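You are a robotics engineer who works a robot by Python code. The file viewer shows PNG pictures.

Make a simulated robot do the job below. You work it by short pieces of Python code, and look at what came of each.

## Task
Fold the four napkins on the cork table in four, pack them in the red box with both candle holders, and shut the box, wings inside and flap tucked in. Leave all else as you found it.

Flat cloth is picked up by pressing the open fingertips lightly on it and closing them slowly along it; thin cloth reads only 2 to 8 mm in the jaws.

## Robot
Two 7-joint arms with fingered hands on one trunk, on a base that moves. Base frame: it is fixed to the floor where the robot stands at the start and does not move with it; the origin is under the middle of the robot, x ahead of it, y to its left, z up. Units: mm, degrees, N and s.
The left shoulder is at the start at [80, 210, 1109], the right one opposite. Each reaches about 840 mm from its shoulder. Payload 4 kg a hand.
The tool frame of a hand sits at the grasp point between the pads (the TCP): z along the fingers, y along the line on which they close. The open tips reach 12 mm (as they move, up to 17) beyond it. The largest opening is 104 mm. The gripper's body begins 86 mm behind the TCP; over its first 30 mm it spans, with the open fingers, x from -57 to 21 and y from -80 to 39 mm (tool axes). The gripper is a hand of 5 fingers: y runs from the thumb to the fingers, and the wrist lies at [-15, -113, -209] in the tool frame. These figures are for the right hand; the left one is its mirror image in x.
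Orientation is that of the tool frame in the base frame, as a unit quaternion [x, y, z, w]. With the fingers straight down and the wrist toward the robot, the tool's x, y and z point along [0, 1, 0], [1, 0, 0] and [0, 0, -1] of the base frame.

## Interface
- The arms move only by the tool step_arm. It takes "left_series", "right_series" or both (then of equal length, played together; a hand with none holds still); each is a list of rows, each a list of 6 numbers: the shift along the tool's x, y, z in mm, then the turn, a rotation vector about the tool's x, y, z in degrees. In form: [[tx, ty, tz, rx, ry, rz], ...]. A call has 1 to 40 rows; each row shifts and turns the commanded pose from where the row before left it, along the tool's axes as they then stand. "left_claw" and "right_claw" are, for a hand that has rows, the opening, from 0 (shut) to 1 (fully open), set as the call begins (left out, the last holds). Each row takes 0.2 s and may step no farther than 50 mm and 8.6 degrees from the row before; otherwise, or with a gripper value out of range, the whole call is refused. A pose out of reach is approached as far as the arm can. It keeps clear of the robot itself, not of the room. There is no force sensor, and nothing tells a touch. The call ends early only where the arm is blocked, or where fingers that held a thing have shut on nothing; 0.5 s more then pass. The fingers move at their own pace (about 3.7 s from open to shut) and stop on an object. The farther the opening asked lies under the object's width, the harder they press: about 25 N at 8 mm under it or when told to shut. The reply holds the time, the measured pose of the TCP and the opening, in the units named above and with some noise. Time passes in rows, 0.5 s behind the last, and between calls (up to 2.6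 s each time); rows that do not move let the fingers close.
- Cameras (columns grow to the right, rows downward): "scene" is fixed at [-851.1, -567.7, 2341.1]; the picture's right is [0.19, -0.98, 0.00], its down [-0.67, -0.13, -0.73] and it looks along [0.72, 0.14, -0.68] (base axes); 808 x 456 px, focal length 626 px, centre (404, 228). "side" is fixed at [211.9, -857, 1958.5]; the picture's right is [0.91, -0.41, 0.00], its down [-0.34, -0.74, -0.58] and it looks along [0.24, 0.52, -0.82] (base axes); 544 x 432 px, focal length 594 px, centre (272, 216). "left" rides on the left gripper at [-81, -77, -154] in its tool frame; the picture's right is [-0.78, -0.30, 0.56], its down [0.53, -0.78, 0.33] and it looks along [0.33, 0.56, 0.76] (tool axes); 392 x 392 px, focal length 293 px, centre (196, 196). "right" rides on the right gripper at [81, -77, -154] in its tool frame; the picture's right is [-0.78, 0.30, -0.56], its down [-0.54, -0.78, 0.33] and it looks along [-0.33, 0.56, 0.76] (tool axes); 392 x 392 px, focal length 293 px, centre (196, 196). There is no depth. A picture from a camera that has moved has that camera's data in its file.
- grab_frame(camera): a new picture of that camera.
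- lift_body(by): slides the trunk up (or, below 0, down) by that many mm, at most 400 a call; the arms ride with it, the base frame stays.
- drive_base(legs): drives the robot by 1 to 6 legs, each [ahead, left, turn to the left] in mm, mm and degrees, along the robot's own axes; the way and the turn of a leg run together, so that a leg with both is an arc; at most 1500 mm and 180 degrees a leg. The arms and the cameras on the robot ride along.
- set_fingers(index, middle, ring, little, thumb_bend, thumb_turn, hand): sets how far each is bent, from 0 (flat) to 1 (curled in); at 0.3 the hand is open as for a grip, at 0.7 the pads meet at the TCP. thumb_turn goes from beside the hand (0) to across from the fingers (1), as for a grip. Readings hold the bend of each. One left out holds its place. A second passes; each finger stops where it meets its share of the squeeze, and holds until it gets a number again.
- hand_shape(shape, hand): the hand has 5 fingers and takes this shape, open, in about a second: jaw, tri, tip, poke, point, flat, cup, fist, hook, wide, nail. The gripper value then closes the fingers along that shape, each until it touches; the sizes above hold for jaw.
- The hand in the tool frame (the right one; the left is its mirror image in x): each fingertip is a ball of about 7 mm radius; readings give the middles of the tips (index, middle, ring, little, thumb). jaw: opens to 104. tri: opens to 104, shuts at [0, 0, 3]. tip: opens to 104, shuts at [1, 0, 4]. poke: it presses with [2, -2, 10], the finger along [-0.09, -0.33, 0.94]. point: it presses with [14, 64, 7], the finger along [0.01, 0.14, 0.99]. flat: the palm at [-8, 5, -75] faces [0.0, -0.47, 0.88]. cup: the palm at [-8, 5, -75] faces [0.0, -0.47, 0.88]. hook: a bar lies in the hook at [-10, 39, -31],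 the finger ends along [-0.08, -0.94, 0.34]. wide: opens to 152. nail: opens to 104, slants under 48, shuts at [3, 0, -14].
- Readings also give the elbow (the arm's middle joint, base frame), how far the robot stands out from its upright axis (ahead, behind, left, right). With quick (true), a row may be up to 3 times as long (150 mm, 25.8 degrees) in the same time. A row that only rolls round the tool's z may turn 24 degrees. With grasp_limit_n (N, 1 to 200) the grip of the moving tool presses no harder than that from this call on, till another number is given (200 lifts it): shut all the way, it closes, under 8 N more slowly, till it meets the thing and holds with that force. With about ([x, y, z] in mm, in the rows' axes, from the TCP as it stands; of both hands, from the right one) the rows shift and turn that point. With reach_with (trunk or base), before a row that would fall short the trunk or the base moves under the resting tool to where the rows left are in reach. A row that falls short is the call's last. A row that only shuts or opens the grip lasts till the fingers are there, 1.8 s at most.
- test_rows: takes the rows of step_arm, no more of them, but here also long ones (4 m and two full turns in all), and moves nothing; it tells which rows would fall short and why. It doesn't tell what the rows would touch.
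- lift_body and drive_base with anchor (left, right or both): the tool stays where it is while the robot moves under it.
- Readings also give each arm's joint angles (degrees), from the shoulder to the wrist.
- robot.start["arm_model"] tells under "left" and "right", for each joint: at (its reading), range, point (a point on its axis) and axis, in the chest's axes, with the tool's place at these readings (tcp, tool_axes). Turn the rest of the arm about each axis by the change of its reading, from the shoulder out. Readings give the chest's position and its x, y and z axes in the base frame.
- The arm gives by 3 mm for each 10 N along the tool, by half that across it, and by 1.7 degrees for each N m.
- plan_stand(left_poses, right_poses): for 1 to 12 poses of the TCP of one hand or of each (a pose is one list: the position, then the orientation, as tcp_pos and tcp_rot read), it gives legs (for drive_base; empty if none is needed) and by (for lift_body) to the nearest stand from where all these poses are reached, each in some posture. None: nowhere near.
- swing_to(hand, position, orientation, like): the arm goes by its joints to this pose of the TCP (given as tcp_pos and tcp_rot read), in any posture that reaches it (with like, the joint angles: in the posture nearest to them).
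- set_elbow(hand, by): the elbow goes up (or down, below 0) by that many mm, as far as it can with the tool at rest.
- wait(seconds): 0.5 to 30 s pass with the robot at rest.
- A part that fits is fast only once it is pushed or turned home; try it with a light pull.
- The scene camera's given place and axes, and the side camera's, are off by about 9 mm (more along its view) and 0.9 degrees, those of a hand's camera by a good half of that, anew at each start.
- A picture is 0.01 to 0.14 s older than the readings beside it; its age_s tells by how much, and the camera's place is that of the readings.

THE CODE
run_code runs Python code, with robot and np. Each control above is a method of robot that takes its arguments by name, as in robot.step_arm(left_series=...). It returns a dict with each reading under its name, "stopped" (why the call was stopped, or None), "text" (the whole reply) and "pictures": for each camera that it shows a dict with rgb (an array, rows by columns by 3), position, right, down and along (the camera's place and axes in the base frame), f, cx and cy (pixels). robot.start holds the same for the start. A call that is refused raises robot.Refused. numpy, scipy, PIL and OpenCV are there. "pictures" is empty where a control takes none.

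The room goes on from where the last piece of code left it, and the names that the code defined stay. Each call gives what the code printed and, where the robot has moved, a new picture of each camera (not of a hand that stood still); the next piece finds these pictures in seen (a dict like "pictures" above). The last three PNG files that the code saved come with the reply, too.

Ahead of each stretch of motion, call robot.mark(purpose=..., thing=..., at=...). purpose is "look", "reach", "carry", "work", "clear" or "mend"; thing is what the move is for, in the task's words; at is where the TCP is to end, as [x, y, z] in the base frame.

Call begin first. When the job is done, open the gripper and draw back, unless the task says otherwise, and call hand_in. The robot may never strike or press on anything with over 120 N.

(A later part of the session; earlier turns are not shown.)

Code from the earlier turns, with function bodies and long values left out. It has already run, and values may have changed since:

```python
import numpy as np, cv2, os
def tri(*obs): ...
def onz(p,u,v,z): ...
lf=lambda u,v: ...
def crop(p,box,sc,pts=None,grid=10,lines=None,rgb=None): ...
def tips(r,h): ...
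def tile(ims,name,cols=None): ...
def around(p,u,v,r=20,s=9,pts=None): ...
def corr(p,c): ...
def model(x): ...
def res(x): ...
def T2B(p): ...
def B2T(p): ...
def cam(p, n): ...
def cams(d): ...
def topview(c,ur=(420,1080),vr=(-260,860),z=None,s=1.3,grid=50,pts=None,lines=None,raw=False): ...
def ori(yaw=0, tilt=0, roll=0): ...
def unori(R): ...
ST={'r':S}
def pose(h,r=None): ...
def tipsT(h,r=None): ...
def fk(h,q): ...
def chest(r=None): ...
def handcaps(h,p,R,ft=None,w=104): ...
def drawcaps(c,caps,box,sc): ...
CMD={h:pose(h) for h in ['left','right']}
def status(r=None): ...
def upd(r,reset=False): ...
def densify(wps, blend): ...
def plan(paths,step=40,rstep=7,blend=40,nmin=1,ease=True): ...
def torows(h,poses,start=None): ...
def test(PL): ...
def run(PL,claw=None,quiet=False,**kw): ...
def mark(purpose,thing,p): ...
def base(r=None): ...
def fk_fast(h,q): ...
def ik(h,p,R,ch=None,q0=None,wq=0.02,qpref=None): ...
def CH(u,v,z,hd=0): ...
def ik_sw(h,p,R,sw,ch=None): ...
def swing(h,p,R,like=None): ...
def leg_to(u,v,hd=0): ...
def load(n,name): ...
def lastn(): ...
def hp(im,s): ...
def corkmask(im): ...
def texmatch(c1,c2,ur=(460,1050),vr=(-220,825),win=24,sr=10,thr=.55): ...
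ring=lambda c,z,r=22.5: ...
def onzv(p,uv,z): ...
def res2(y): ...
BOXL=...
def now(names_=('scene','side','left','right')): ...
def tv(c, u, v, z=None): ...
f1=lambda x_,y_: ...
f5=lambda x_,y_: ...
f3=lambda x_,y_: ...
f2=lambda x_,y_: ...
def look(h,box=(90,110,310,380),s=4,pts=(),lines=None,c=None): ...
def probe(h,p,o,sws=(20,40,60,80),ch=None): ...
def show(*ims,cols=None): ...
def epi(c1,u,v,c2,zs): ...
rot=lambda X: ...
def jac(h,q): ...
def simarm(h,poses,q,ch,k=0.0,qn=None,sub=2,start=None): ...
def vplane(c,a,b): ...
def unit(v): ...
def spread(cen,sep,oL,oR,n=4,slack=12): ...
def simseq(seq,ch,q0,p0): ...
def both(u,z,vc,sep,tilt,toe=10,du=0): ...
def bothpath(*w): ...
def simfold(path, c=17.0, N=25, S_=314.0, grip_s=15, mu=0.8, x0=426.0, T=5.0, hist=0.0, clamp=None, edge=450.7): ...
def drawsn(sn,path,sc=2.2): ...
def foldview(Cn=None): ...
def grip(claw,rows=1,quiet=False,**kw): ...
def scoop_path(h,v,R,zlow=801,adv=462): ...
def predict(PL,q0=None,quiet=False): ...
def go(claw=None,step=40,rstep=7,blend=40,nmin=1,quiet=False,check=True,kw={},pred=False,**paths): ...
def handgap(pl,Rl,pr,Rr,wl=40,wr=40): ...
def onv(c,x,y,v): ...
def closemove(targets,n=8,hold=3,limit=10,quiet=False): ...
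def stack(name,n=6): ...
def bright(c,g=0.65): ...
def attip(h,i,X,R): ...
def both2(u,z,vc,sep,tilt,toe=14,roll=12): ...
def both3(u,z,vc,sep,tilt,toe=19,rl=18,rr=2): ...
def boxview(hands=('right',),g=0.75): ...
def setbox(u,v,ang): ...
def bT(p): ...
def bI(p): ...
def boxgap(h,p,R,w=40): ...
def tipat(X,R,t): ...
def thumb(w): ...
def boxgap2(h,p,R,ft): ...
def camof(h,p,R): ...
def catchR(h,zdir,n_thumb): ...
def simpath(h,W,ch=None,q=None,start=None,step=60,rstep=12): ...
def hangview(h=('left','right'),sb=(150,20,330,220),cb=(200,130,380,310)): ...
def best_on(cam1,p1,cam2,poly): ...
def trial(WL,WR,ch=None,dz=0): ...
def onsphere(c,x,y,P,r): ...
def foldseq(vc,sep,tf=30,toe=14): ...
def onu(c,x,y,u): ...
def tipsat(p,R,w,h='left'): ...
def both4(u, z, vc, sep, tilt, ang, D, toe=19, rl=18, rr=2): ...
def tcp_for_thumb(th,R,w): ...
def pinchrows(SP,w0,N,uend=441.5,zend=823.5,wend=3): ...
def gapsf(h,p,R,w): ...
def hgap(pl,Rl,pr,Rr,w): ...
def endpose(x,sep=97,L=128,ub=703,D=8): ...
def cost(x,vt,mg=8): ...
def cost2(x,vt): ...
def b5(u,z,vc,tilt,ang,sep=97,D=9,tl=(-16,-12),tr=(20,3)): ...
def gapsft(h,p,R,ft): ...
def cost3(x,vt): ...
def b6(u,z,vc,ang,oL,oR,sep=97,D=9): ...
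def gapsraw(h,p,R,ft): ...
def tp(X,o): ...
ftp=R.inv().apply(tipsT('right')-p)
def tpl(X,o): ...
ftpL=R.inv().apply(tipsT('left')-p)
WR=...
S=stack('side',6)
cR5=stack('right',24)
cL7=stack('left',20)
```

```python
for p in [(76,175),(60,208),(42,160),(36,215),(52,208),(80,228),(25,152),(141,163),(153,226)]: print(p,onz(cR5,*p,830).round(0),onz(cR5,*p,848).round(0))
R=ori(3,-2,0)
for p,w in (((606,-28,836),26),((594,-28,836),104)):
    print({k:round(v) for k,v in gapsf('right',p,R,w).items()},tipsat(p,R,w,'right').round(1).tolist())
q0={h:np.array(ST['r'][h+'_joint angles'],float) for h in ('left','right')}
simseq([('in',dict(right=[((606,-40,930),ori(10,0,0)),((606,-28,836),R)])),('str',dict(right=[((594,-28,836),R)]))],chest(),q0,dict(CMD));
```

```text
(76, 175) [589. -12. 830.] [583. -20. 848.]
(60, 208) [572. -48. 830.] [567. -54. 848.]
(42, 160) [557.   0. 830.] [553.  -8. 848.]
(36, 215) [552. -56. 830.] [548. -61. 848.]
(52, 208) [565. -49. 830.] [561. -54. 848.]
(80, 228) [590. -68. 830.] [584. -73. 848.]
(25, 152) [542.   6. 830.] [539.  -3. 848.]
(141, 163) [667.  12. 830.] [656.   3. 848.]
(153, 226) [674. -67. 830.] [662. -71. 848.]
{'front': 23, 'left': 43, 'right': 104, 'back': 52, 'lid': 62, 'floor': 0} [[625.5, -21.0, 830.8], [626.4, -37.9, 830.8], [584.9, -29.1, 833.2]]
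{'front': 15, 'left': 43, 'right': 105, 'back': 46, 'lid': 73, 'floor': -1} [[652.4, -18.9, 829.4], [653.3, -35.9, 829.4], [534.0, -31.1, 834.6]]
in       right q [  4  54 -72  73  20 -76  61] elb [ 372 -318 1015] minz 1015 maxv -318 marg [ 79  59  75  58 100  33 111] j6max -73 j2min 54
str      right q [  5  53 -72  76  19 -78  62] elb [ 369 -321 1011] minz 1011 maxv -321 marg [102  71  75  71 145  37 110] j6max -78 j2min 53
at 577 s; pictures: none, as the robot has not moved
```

```python
mark('mend','grey napkin',(603,-28,837.5))
upd(robot.hand_shape(shape='jaw',hand='right'),True)
R=ori(3,-2,0)
go(right=[((603,-45,945),ori(15,0,0)),((603,-28,856),R)],claw={'right':26/104},step=[22,12],rstep=6,pred=True)
p,Rr_=pose('right');print(Rr_.inv().apply(tipsT('right')-p).round(1),tipsT('right').round(1))
cR5=stack('right',8)
show(look('right',(90,150,330,392),4,c=bright(cR5,1.0)))
```

```text
pred right q [  4  56 -71  76  22 -79  61] elb [ 377. -320. 1022.] counter gap 1139 table/box gap 37 margins [ 79  59  76  58 100  33 111] max j6 -74 min j2 56
t=582.0 stopped=None base [ 54. -77.] hd -0.2 chest z 1197
  left [ 521.9  210.6 1058.8] [-30.1  12.1  -0.3] w 0.0 err [ 0.   0.2 -0.1] elb [ 176.  399. 1058.] q [ 78  64 -58 111  81 -78  -8]
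  right [602.9 -27.7 855.6] [ 3.  -2.   0.1] w 25.2 err [-0.1  0.3 -0.4] elb [ 375. -321. 1020.] q [  4  55 -71  76  21 -79  61]
[[  6.   20.2   3.4]
 [-10.9  19.8   4. ]
 [-26.8  21.2   0.1]
 [-42.3  23.3 -11.6]
 [  0.3 -21.2   2.5]] [[622.6 -20.7 851.5]
 [623.1 -37.6 850.9]
 [625.4 -53.4 854.7]
 [628.7 -68.8 866.3]
 [581.6 -28.5 853.8]]
at 582 s; pictures: scene, right, side, v220.png
```

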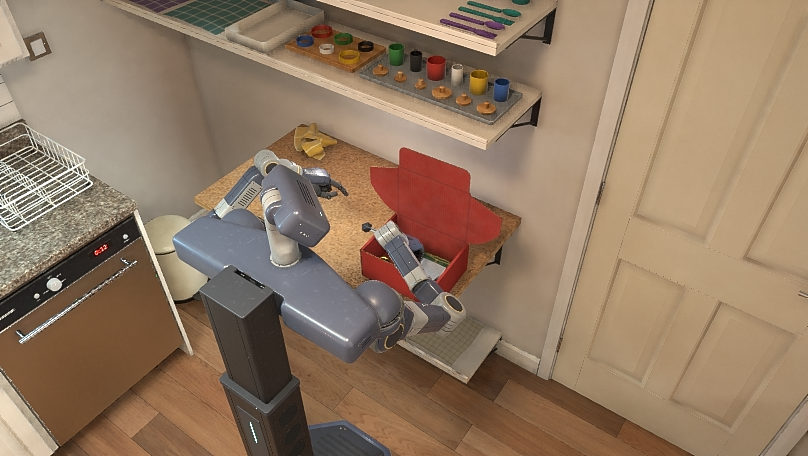

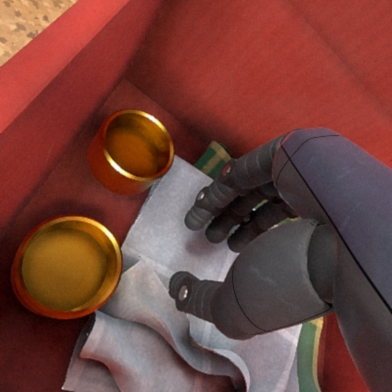

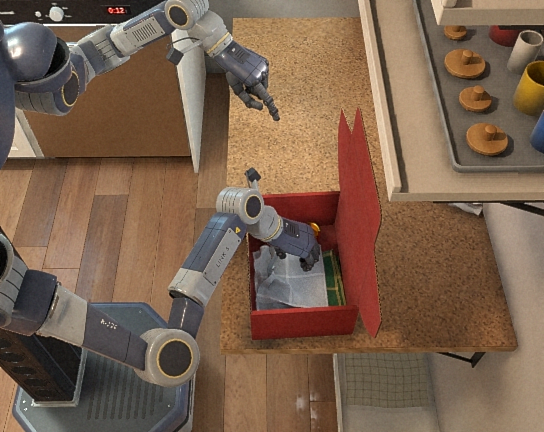

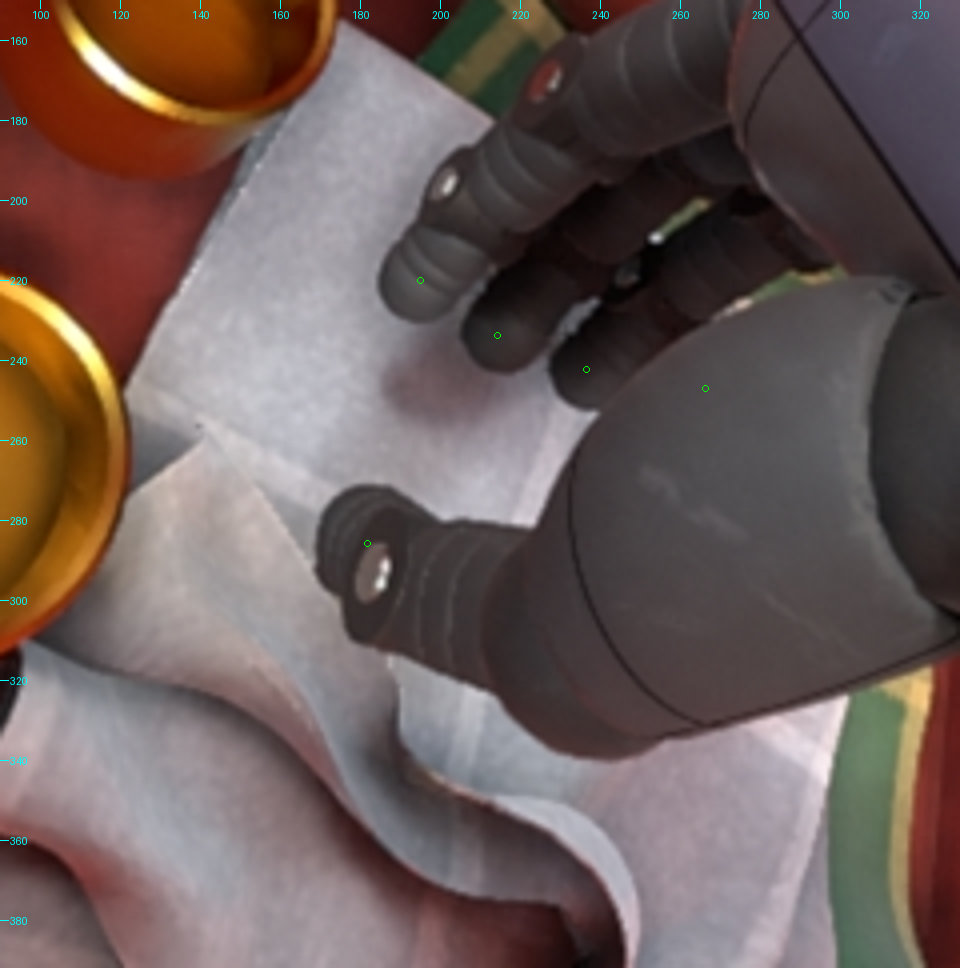

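```python
mark('mend','grey napkin',(592,-28,838.4))
go(right=[((599.5,-28,837.1),R)],step=7,quiet=True)
n=15
run({'right':[(np.array((599.5-7.5*min(1,k/14),-28,837.1+1.2*min(1,k/14))),R) for k in range(1,n+1)]},{'right':1.0})
print(tipsT('right').round(1))
cR5=stack('right',8);S=stack('side',6)
show(look('right',(60,130,330,392),3.7,c=bright(cR5,1.0)),crop(bright(S,1),(245,232,350,315),9,grid=5))
```

```text
t=587.1 stopped=None base [ 54. -77.] hd -0.2 chest z 1197
  left [ 521.5  211.3 1059.2] [-30.1  12.1  -0.3] w 0.0 err [-0.4  0.9  0.3] elb [ 176.  400. 1058.] q [ 78  64 -58 111  81 -78  -8]
  right [593.4 -28.6 840. ] [ 3.1 -1.5  0.1] w 98.3 err [ 1.4 -0.6  1.7] elb [ 366. -324. 1009.] q [  5  52 -72  77  18 -78  62]
[[650.5 -19.6 834.6]
 [652.7 -36.3 834.5]
 [655.2 -53.2 837.8]
 [653.3 -67.6 857.9]
 [534.2 -31.5 841.2]]
at 587 s; pictures: scene, right, side, v221.png
```

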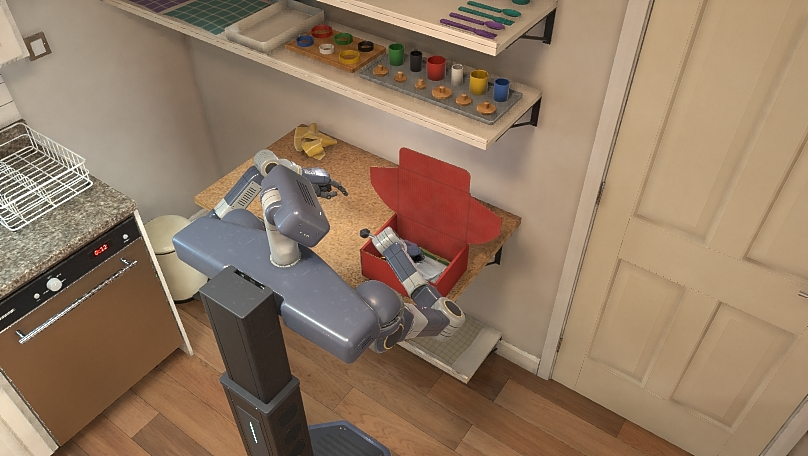

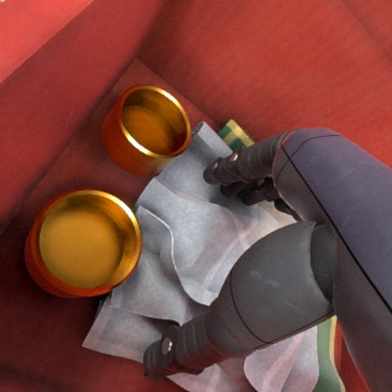

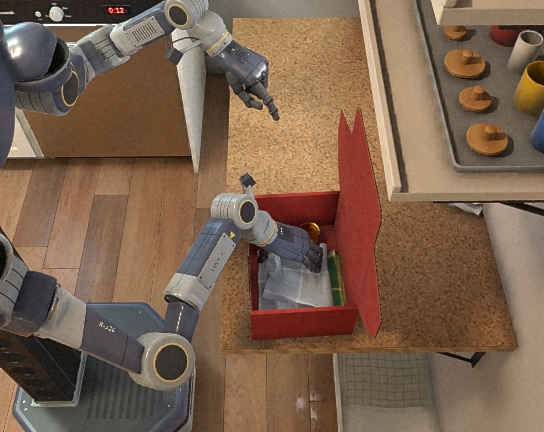

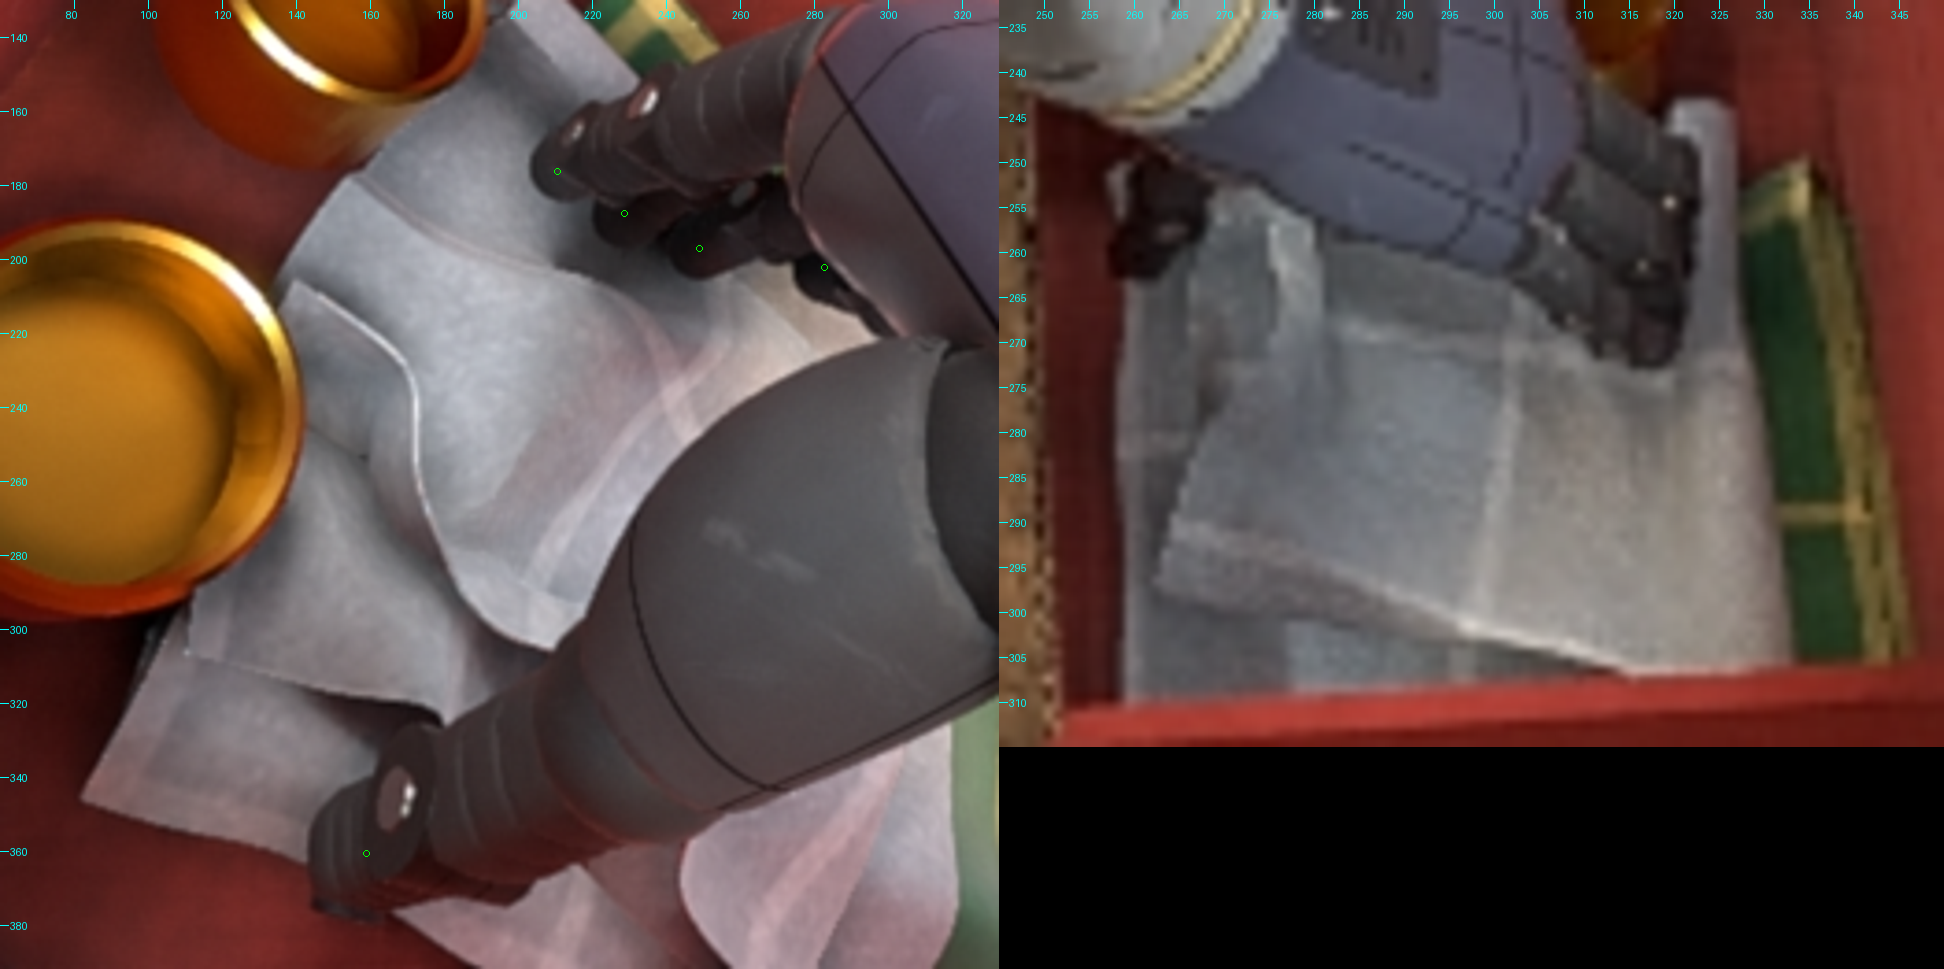

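```python
mark('clear','grey napkin',(585,-70,1010))
go(right=[((598,-28,870),R),((596,-45,950),ori(10,2,0)),((585,-70,1015),ori(25,8,0))],step=[10,24,28],pred=True)
cR5=stack('right',10);S=stack('side',8)
show(crop(bright(cR5,1.3),(0,130,260,392),3.7,grid=20),crop(bright(S,1),(245,232,350,315),9,grid=5))
```

```text
pred right q [ 20  64 -63 100  37 -83  36] elb [ 378. -390. 1057.] counter gap 1138 table/box gap 37 margins [ 87  60  76  47 127  29 110] max j6 -79 min j2 53
t=589.7 stopped=None base [ 54. -77.] hd -0.2 chest z 1197
  left [ 521.7  211.1 1059.2] [-30.1  12.1  -0.3] w 0.0 err [-0.2  0.7  0.3] elb [ 175.  399. 1058.] q [ 78  64 -58 111  81 -78  -8]
  right [ 585.   -70.9 1015.8] [25.1  8.2  0.1] w 97.9 err [ 0.  -0.9  0.8] elb [ 379. -395. 1060.] q [ 20  64 -64 100  37 -82  37]
at 590 s; pictures: scene, right, side, v222.png
```

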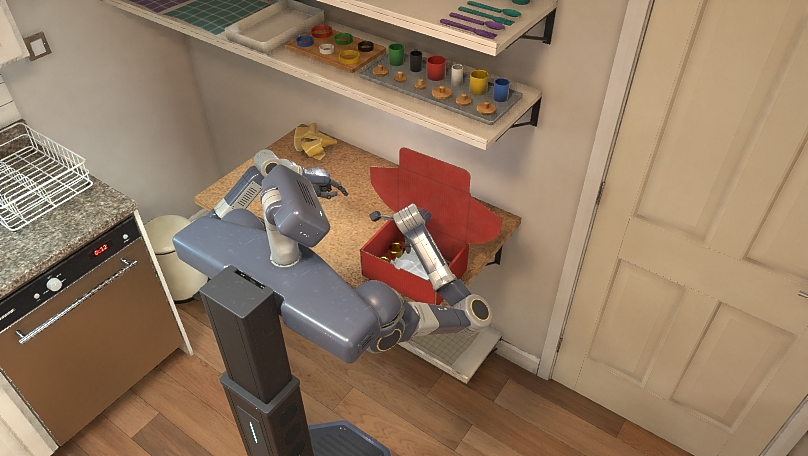

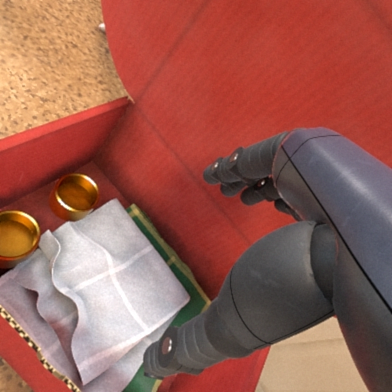

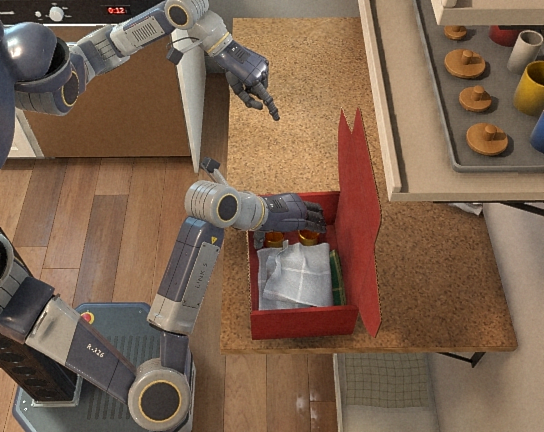

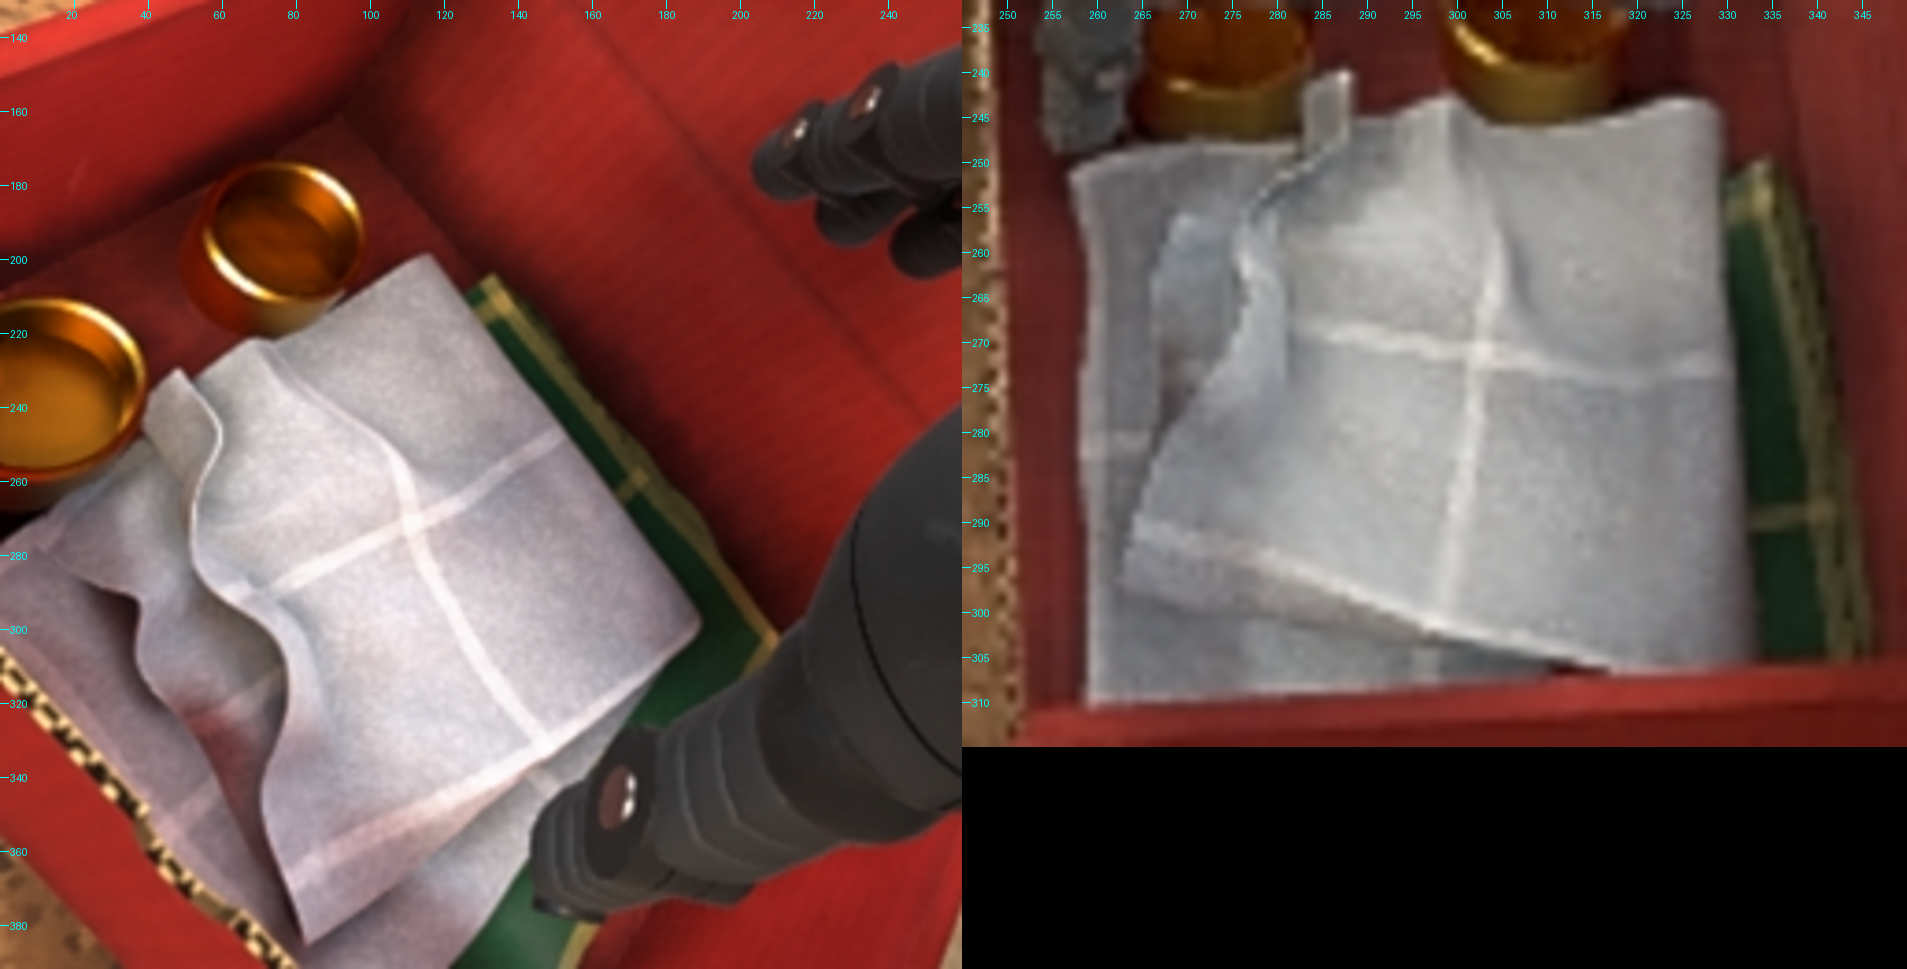

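```python
print('corner',tri((cR5,48,229),(S,288,240)),'RF',tri((cR5,83,384),(S,263,297)),'cross',tri((cR5,111,271),(S,302.7,271)),'lip mid',tri((cR5,60,290),(S,277,266)))
print('bottom L',onz(S,257,251,824),'2nd L',onz(S,268.5,256,835))
W1=[tpl((585,-80,985),(-62,-4,0)),tpl((579,-74,880),(-76,-8,0)),tpl((578,-75,838.5),(-78,-9,-2)),tpl((562,-113,839.5),(-80,-8,-4)),tpl((562,-113,880),(-80,-10,-3))]
W2=[tpl((610,-8,885),(-76,-28,4)),tpl((609,-7,846),(-76,-30,4)),tpl((575,-9,843),(-80,-30,0)),tpl((540,-13,839),(-84,-30,-6)),tpl((540,-14,875),(-84,-28,-6))]
for p,R in W1+W2: print(p.round(0),gapsft('left',p,R,ftpL))
q0={h:np.array(ST['r'][h+'_joint angles'],float) for h in ('left','right')}
RW=((480,-270,1070),ori(22,15,0))
PL=plan(dict(left=W1[:1],right=[RW]),step=34);print(min(hgap(*a,*b,100) for a,b in zip(PL['left'],PL['right'])))
simseq([('swap',dict(left=W1[:1],right=[RW])),('s1',dict(left=W1[1:])),('s2',dict(left=W2))],chest(),q0,dict(CMD));
```

```text
corner (array([595.1,  16. , 844. ]), [0.8, 0.8]) RF (array([ 538.4, -119.4,  833.7]), [0.0, 0.0]) cross (array([624.7, -57.7, 833.8]), [0.2, 0.2]) lip mid (array([571.4, -40.6, 829.2]), [2.5, 2.5])
bottom L [525.4  -0.1 824. ] 2nd L [550.9 -20.  835. ]
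[568. -19. 989.] {'front': 78, 'left': 112, 'right': 116, 'back': 125, 'lid': 74, 'floor': 155}
[577. -11. 889.] {'front': 43, 'left': 35, 'right': 114, 'back': 65, 'lid': 65, 'floor': 50}
[579. -12. 848.] {'front': 47, 'left': 32, 'right': 113, 'back': 59, 'lid': 64, 'floor': 9}
[565. -50. 847.] {'front': 32, 'left': 54, 'right': 75, 'back': 73, 'lid': 69, 'floor': 10}
[565. -50. 890.] {'front': 32, 'left': 74, 'right': 75, 'back': 76, 'lid': 72, 'floor': 50}
[608.  48. 915.] {'front': 81, 'left': 30, 'right': 168, 'back': 42, 'lid': 31, 'floor': 55}
[607.  48. 878.] {'front': 75, 'left': 6, 'right': 165, 'back': 29, 'lid': 32, 'floor': 16}
[579.  46. 874.] {'front': 50, 'left': 4, 'right': 165, 'back': 56, 'lid': 55, 'floor': 13}
[551.  42. 868.] {'front': 19, 'left': 4, 'right': 162, 'back': 82, 'lid': 59, 'floor': 9}
[551.  42. 903.] {'front': 19, 'left': 21, 'right': 164, 'back': 84, 'lid': 60, 'floor': 45}
171.82509189809258
swap     left  q [ 32  74 -71  88  79 -76 -11] elb [ 370  306 1107] minz 1061 maxv 402 marg [ 32  50  76  37  84  37 161] j6max -76 j2min 65
swap     right q [ 65  55 -52 131  60 -90  17] elb [ 220 -505 1015] minz 1015 maxv -403 marg [ 42  60  83  16 104  25 135] j6max -83 j2min 55
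s1       left  q [ 22  68 -77  72  82 -74 -34] elb [ 387  258 1080] minz 1058 maxv 304 marg [ 75  51  69  60  82  40 132] j6max -70 j2min 63
s2       left  q [ 24  75 -82  71  83 -90 -38] elb [ 393  274 1116] minz 1088 maxv 274 marg [ 83  47  63  64  81  25 134] j6max -76 j2min 70
at 590 s; pictures: none, as the robot has not moved
```

```python
W1=[tpl((585,-80,985),(-62,-4,0)),tpl((584,-72,880),(-76,-8,0)),tpl((583,-72,835.5),(-78,-9,-2)),tpl((566,-107,836.5),(-80,-8,-4)),tpl((566,-107,875),(-80,-9,-3)),tpl((604,-60,975),(-66,-14,2))]
mark('mend','grey napkin',W1[3][0])
go(left=W1[:1],right=[RW],step=36,claw={'right':0.38},quiet=True)
go(left=W1[1:],step=[26,12,7,12,26],blend=3,pred=True)
cL7=stack('left',10);S=stack('side',8)
show(crop(bright(cL7,1.2),(180,100,392,392),3.4,grid=20),crop(bright(S,1),(245,232,350,315),9,grid=5))
```

```text
pred left q [ 26  80 -72  77  81 -83 -18] elb [ 393.  284. 1139.] counter gap 547 table/box gap 175 margins [ 75  44  69  60  82  32 130] max j6 -70 min j2 63
t=597.8 stopped=None base [ 54. -77.] hd -0.2 chest z 1197
  left [590.9   1.  991. ] [-66.  -14.1   2. ] w 0.0 err [-0.4  0.7  0.5] elb [ 391.  284. 1140.] q [ 27  80 -72  78  81 -83 -18]
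  right [ 480.2 -272.2 1069.9] [21.6 15.   0.2] w 39.5 err [ 0.2 -2.2 -0.1] elb [ 222. -505. 1013.] q [ 64  54 -52 131  59 -91  18]
at 598 s; pictures: scene, right, left, side, v223.png
```

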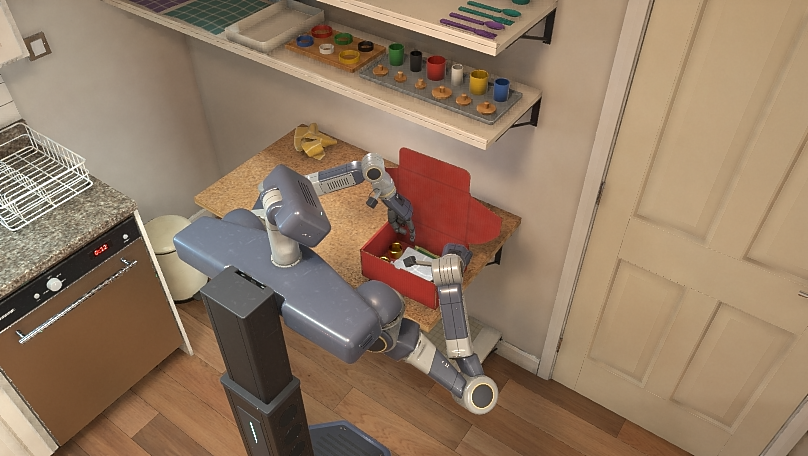

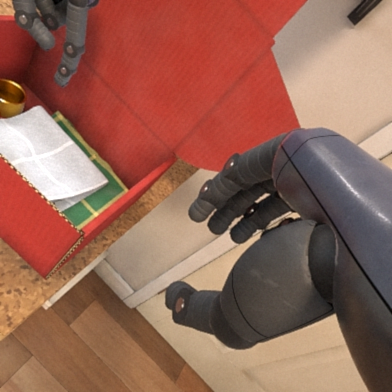

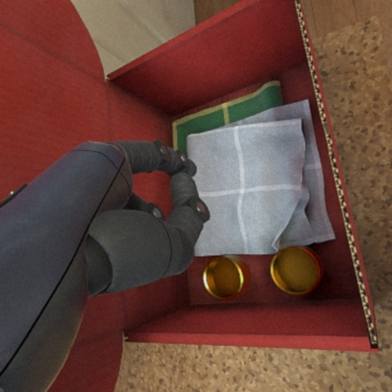

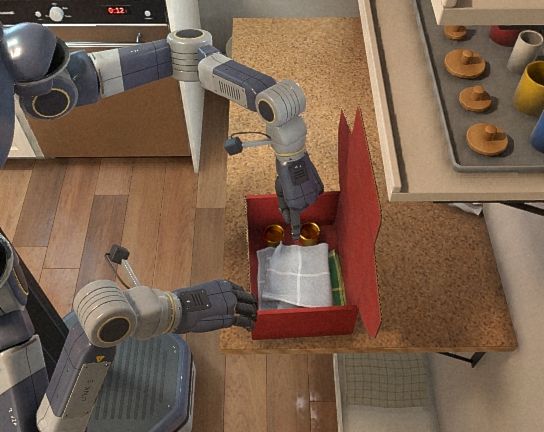

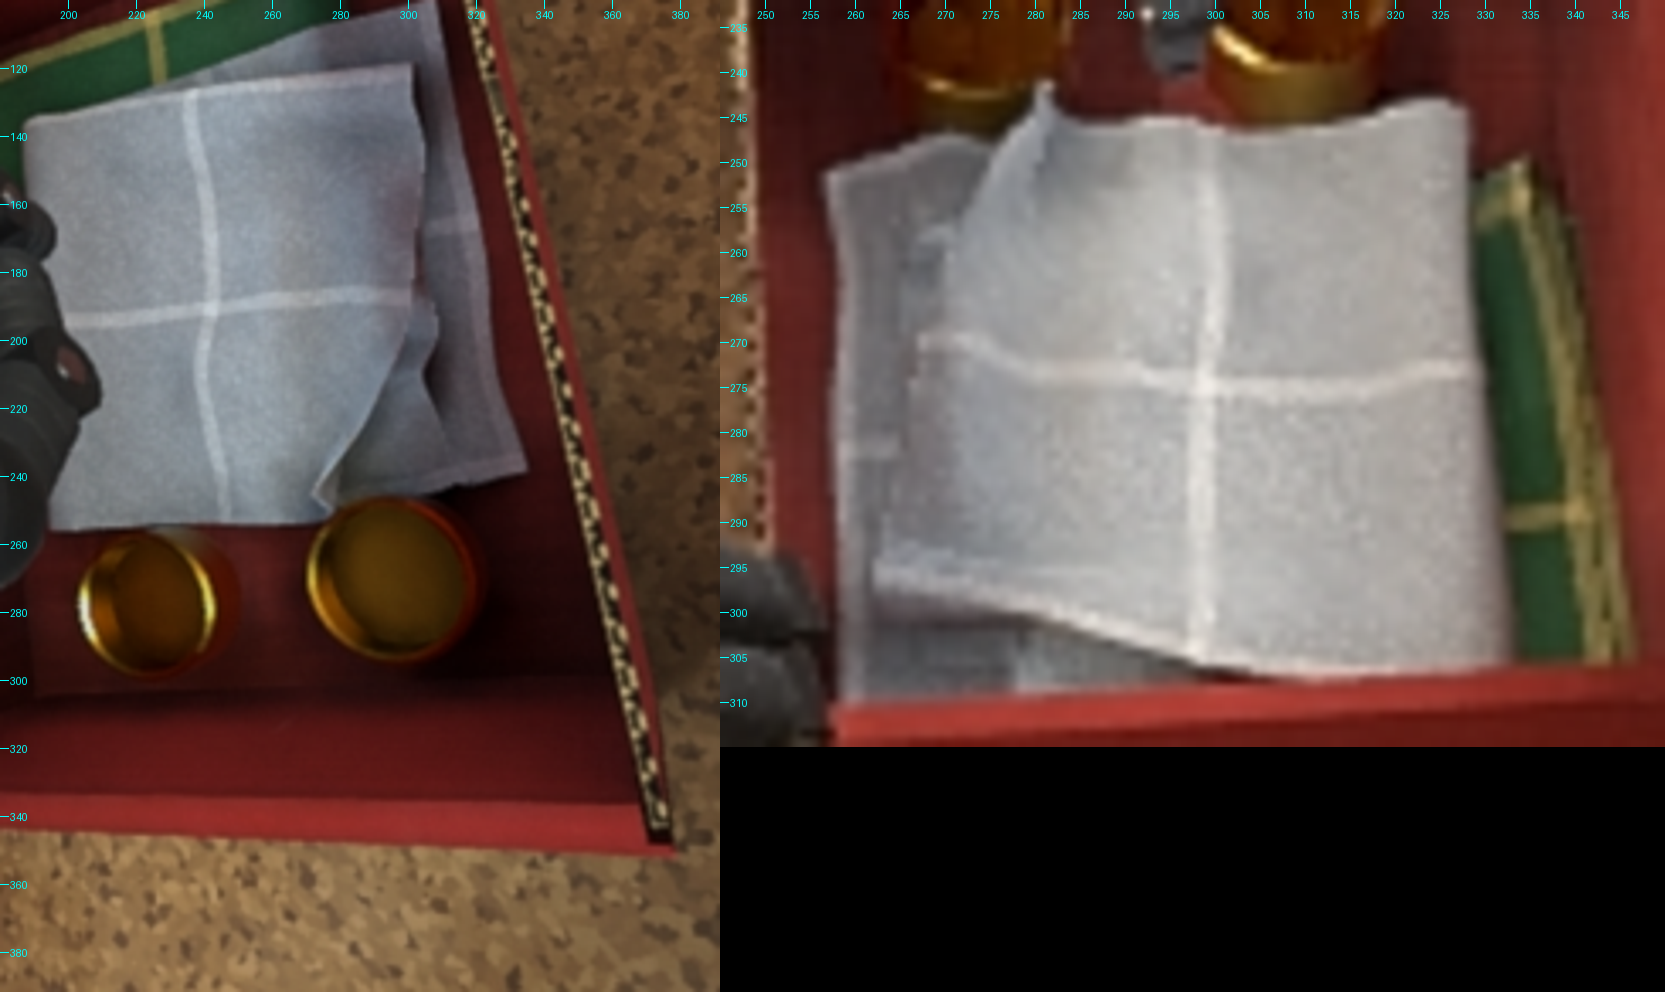

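```python
Xc,e=tri((cL7,271.5,246),(S,281,241));print(Xc,e,tri((cL7,300,187),(S,267,270)),tri((cL7,302,119),(S,262,296)))
W2=[tpl((603,-10,890),(-76,-30,4)),tpl((600,-9,843),(-76,-33,4)),tpl((574,-10,841),(-80,-33,0)),tpl((543,-19,840),(-84,-32,-6)),tpl((543,-22,875),(-84,-28,-6))]
for p,R in W2: print(p.round(0),gapsft('left',p,R,ftpL))
```

```text
[578.9   1.1 863.1] [0.6, 0.6] (array([548. , -57.2, 838.8]), [0.6, 0.6]) (array([ 535.9, -125.4,  849.9]), [0.7, 0.7])
[601.  45. 922.] {'front': 74, 'left': 37, 'right': 164, 'back': 50, 'lid': 38, 'floor': 60}
[598.  44. 878.] {'front': 67, 'left': 12, 'right': 160, 'back': 37, 'lid': 40, 'floor': 13}
[578.  44. 875.] {'front': 49, 'left': 10, 'right': 161, 'back': 56, 'lid': 54, 'floor': 11}
[554.  35. 871.] {'front': 22, 'left': 14, 'right': 153, 'back': 79, 'lid': 55, 'floor': 10}
[554.  34. 903.] {'front': 22, 'left': 27, 'right': 156, 'back': 81, 'lid': 57, 'floor': 45}
at 598 s; pictures: none, as the robot has not moved
```

```python
W2=[tpl((603,-10,895),(-76,-30,4)),tpl((599,-7,850),(-76,-33,4)),tpl((572,-8,848),(-80,-33,0)),tpl((541,-18,841),(-84,-32,-6)),tpl((536,-22,846),(-85,-31,-8)),tpl((542,-24,885),(-84,-26,-6)),tpl((596,-50,985),(-64,-12,2))]
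print([min(gapsft('left',p,R,ftpL).values()) for p,R in W2])
mark('mend','grey napkin',W2[3][0])
go(left=W2,step=[26,12,8,8,7,12,26],blend=4,pred=True)
cL7=stack('left',10);S=stack('side',8)
show(crop(bright(cL7,1.2),(160,80,392,360),3.4,grid=20),crop(bright(S,1),(245,232,350,315),9,grid=5))
```

```text
[38, 13, 11, 11, 16, 21, 57]
 pred left q [ 30  80 -71  82  81 -82 -16] elb [ 382.  301. 1136.] counter gap 565 table/box gap 221 margins [ 77  44  62  64  80  26 133] max j6 -82 min j2 73
t=602.5 stopped=None base [ 54. -77.] hd -0.2 chest z 1198
  left [580.8  10.8 999.2] [-64.1 -12.1   2.3] w 0.0 err [-0.3  0.5  0.8] elb [ 379.  302. 1139.] q [ 31  80 -72  83  82 -82 -16]
  right [ 480.1 -272.2 1069.9] [21.8 15.   0.2] w 39.5 err [ 0.1 -2.2 -0.1] elb [ 221. -506. 1013.] q [ 64  54 -52 131  59 -91  18]
at 603 s; pictures: scene, left, side, v224.png
```

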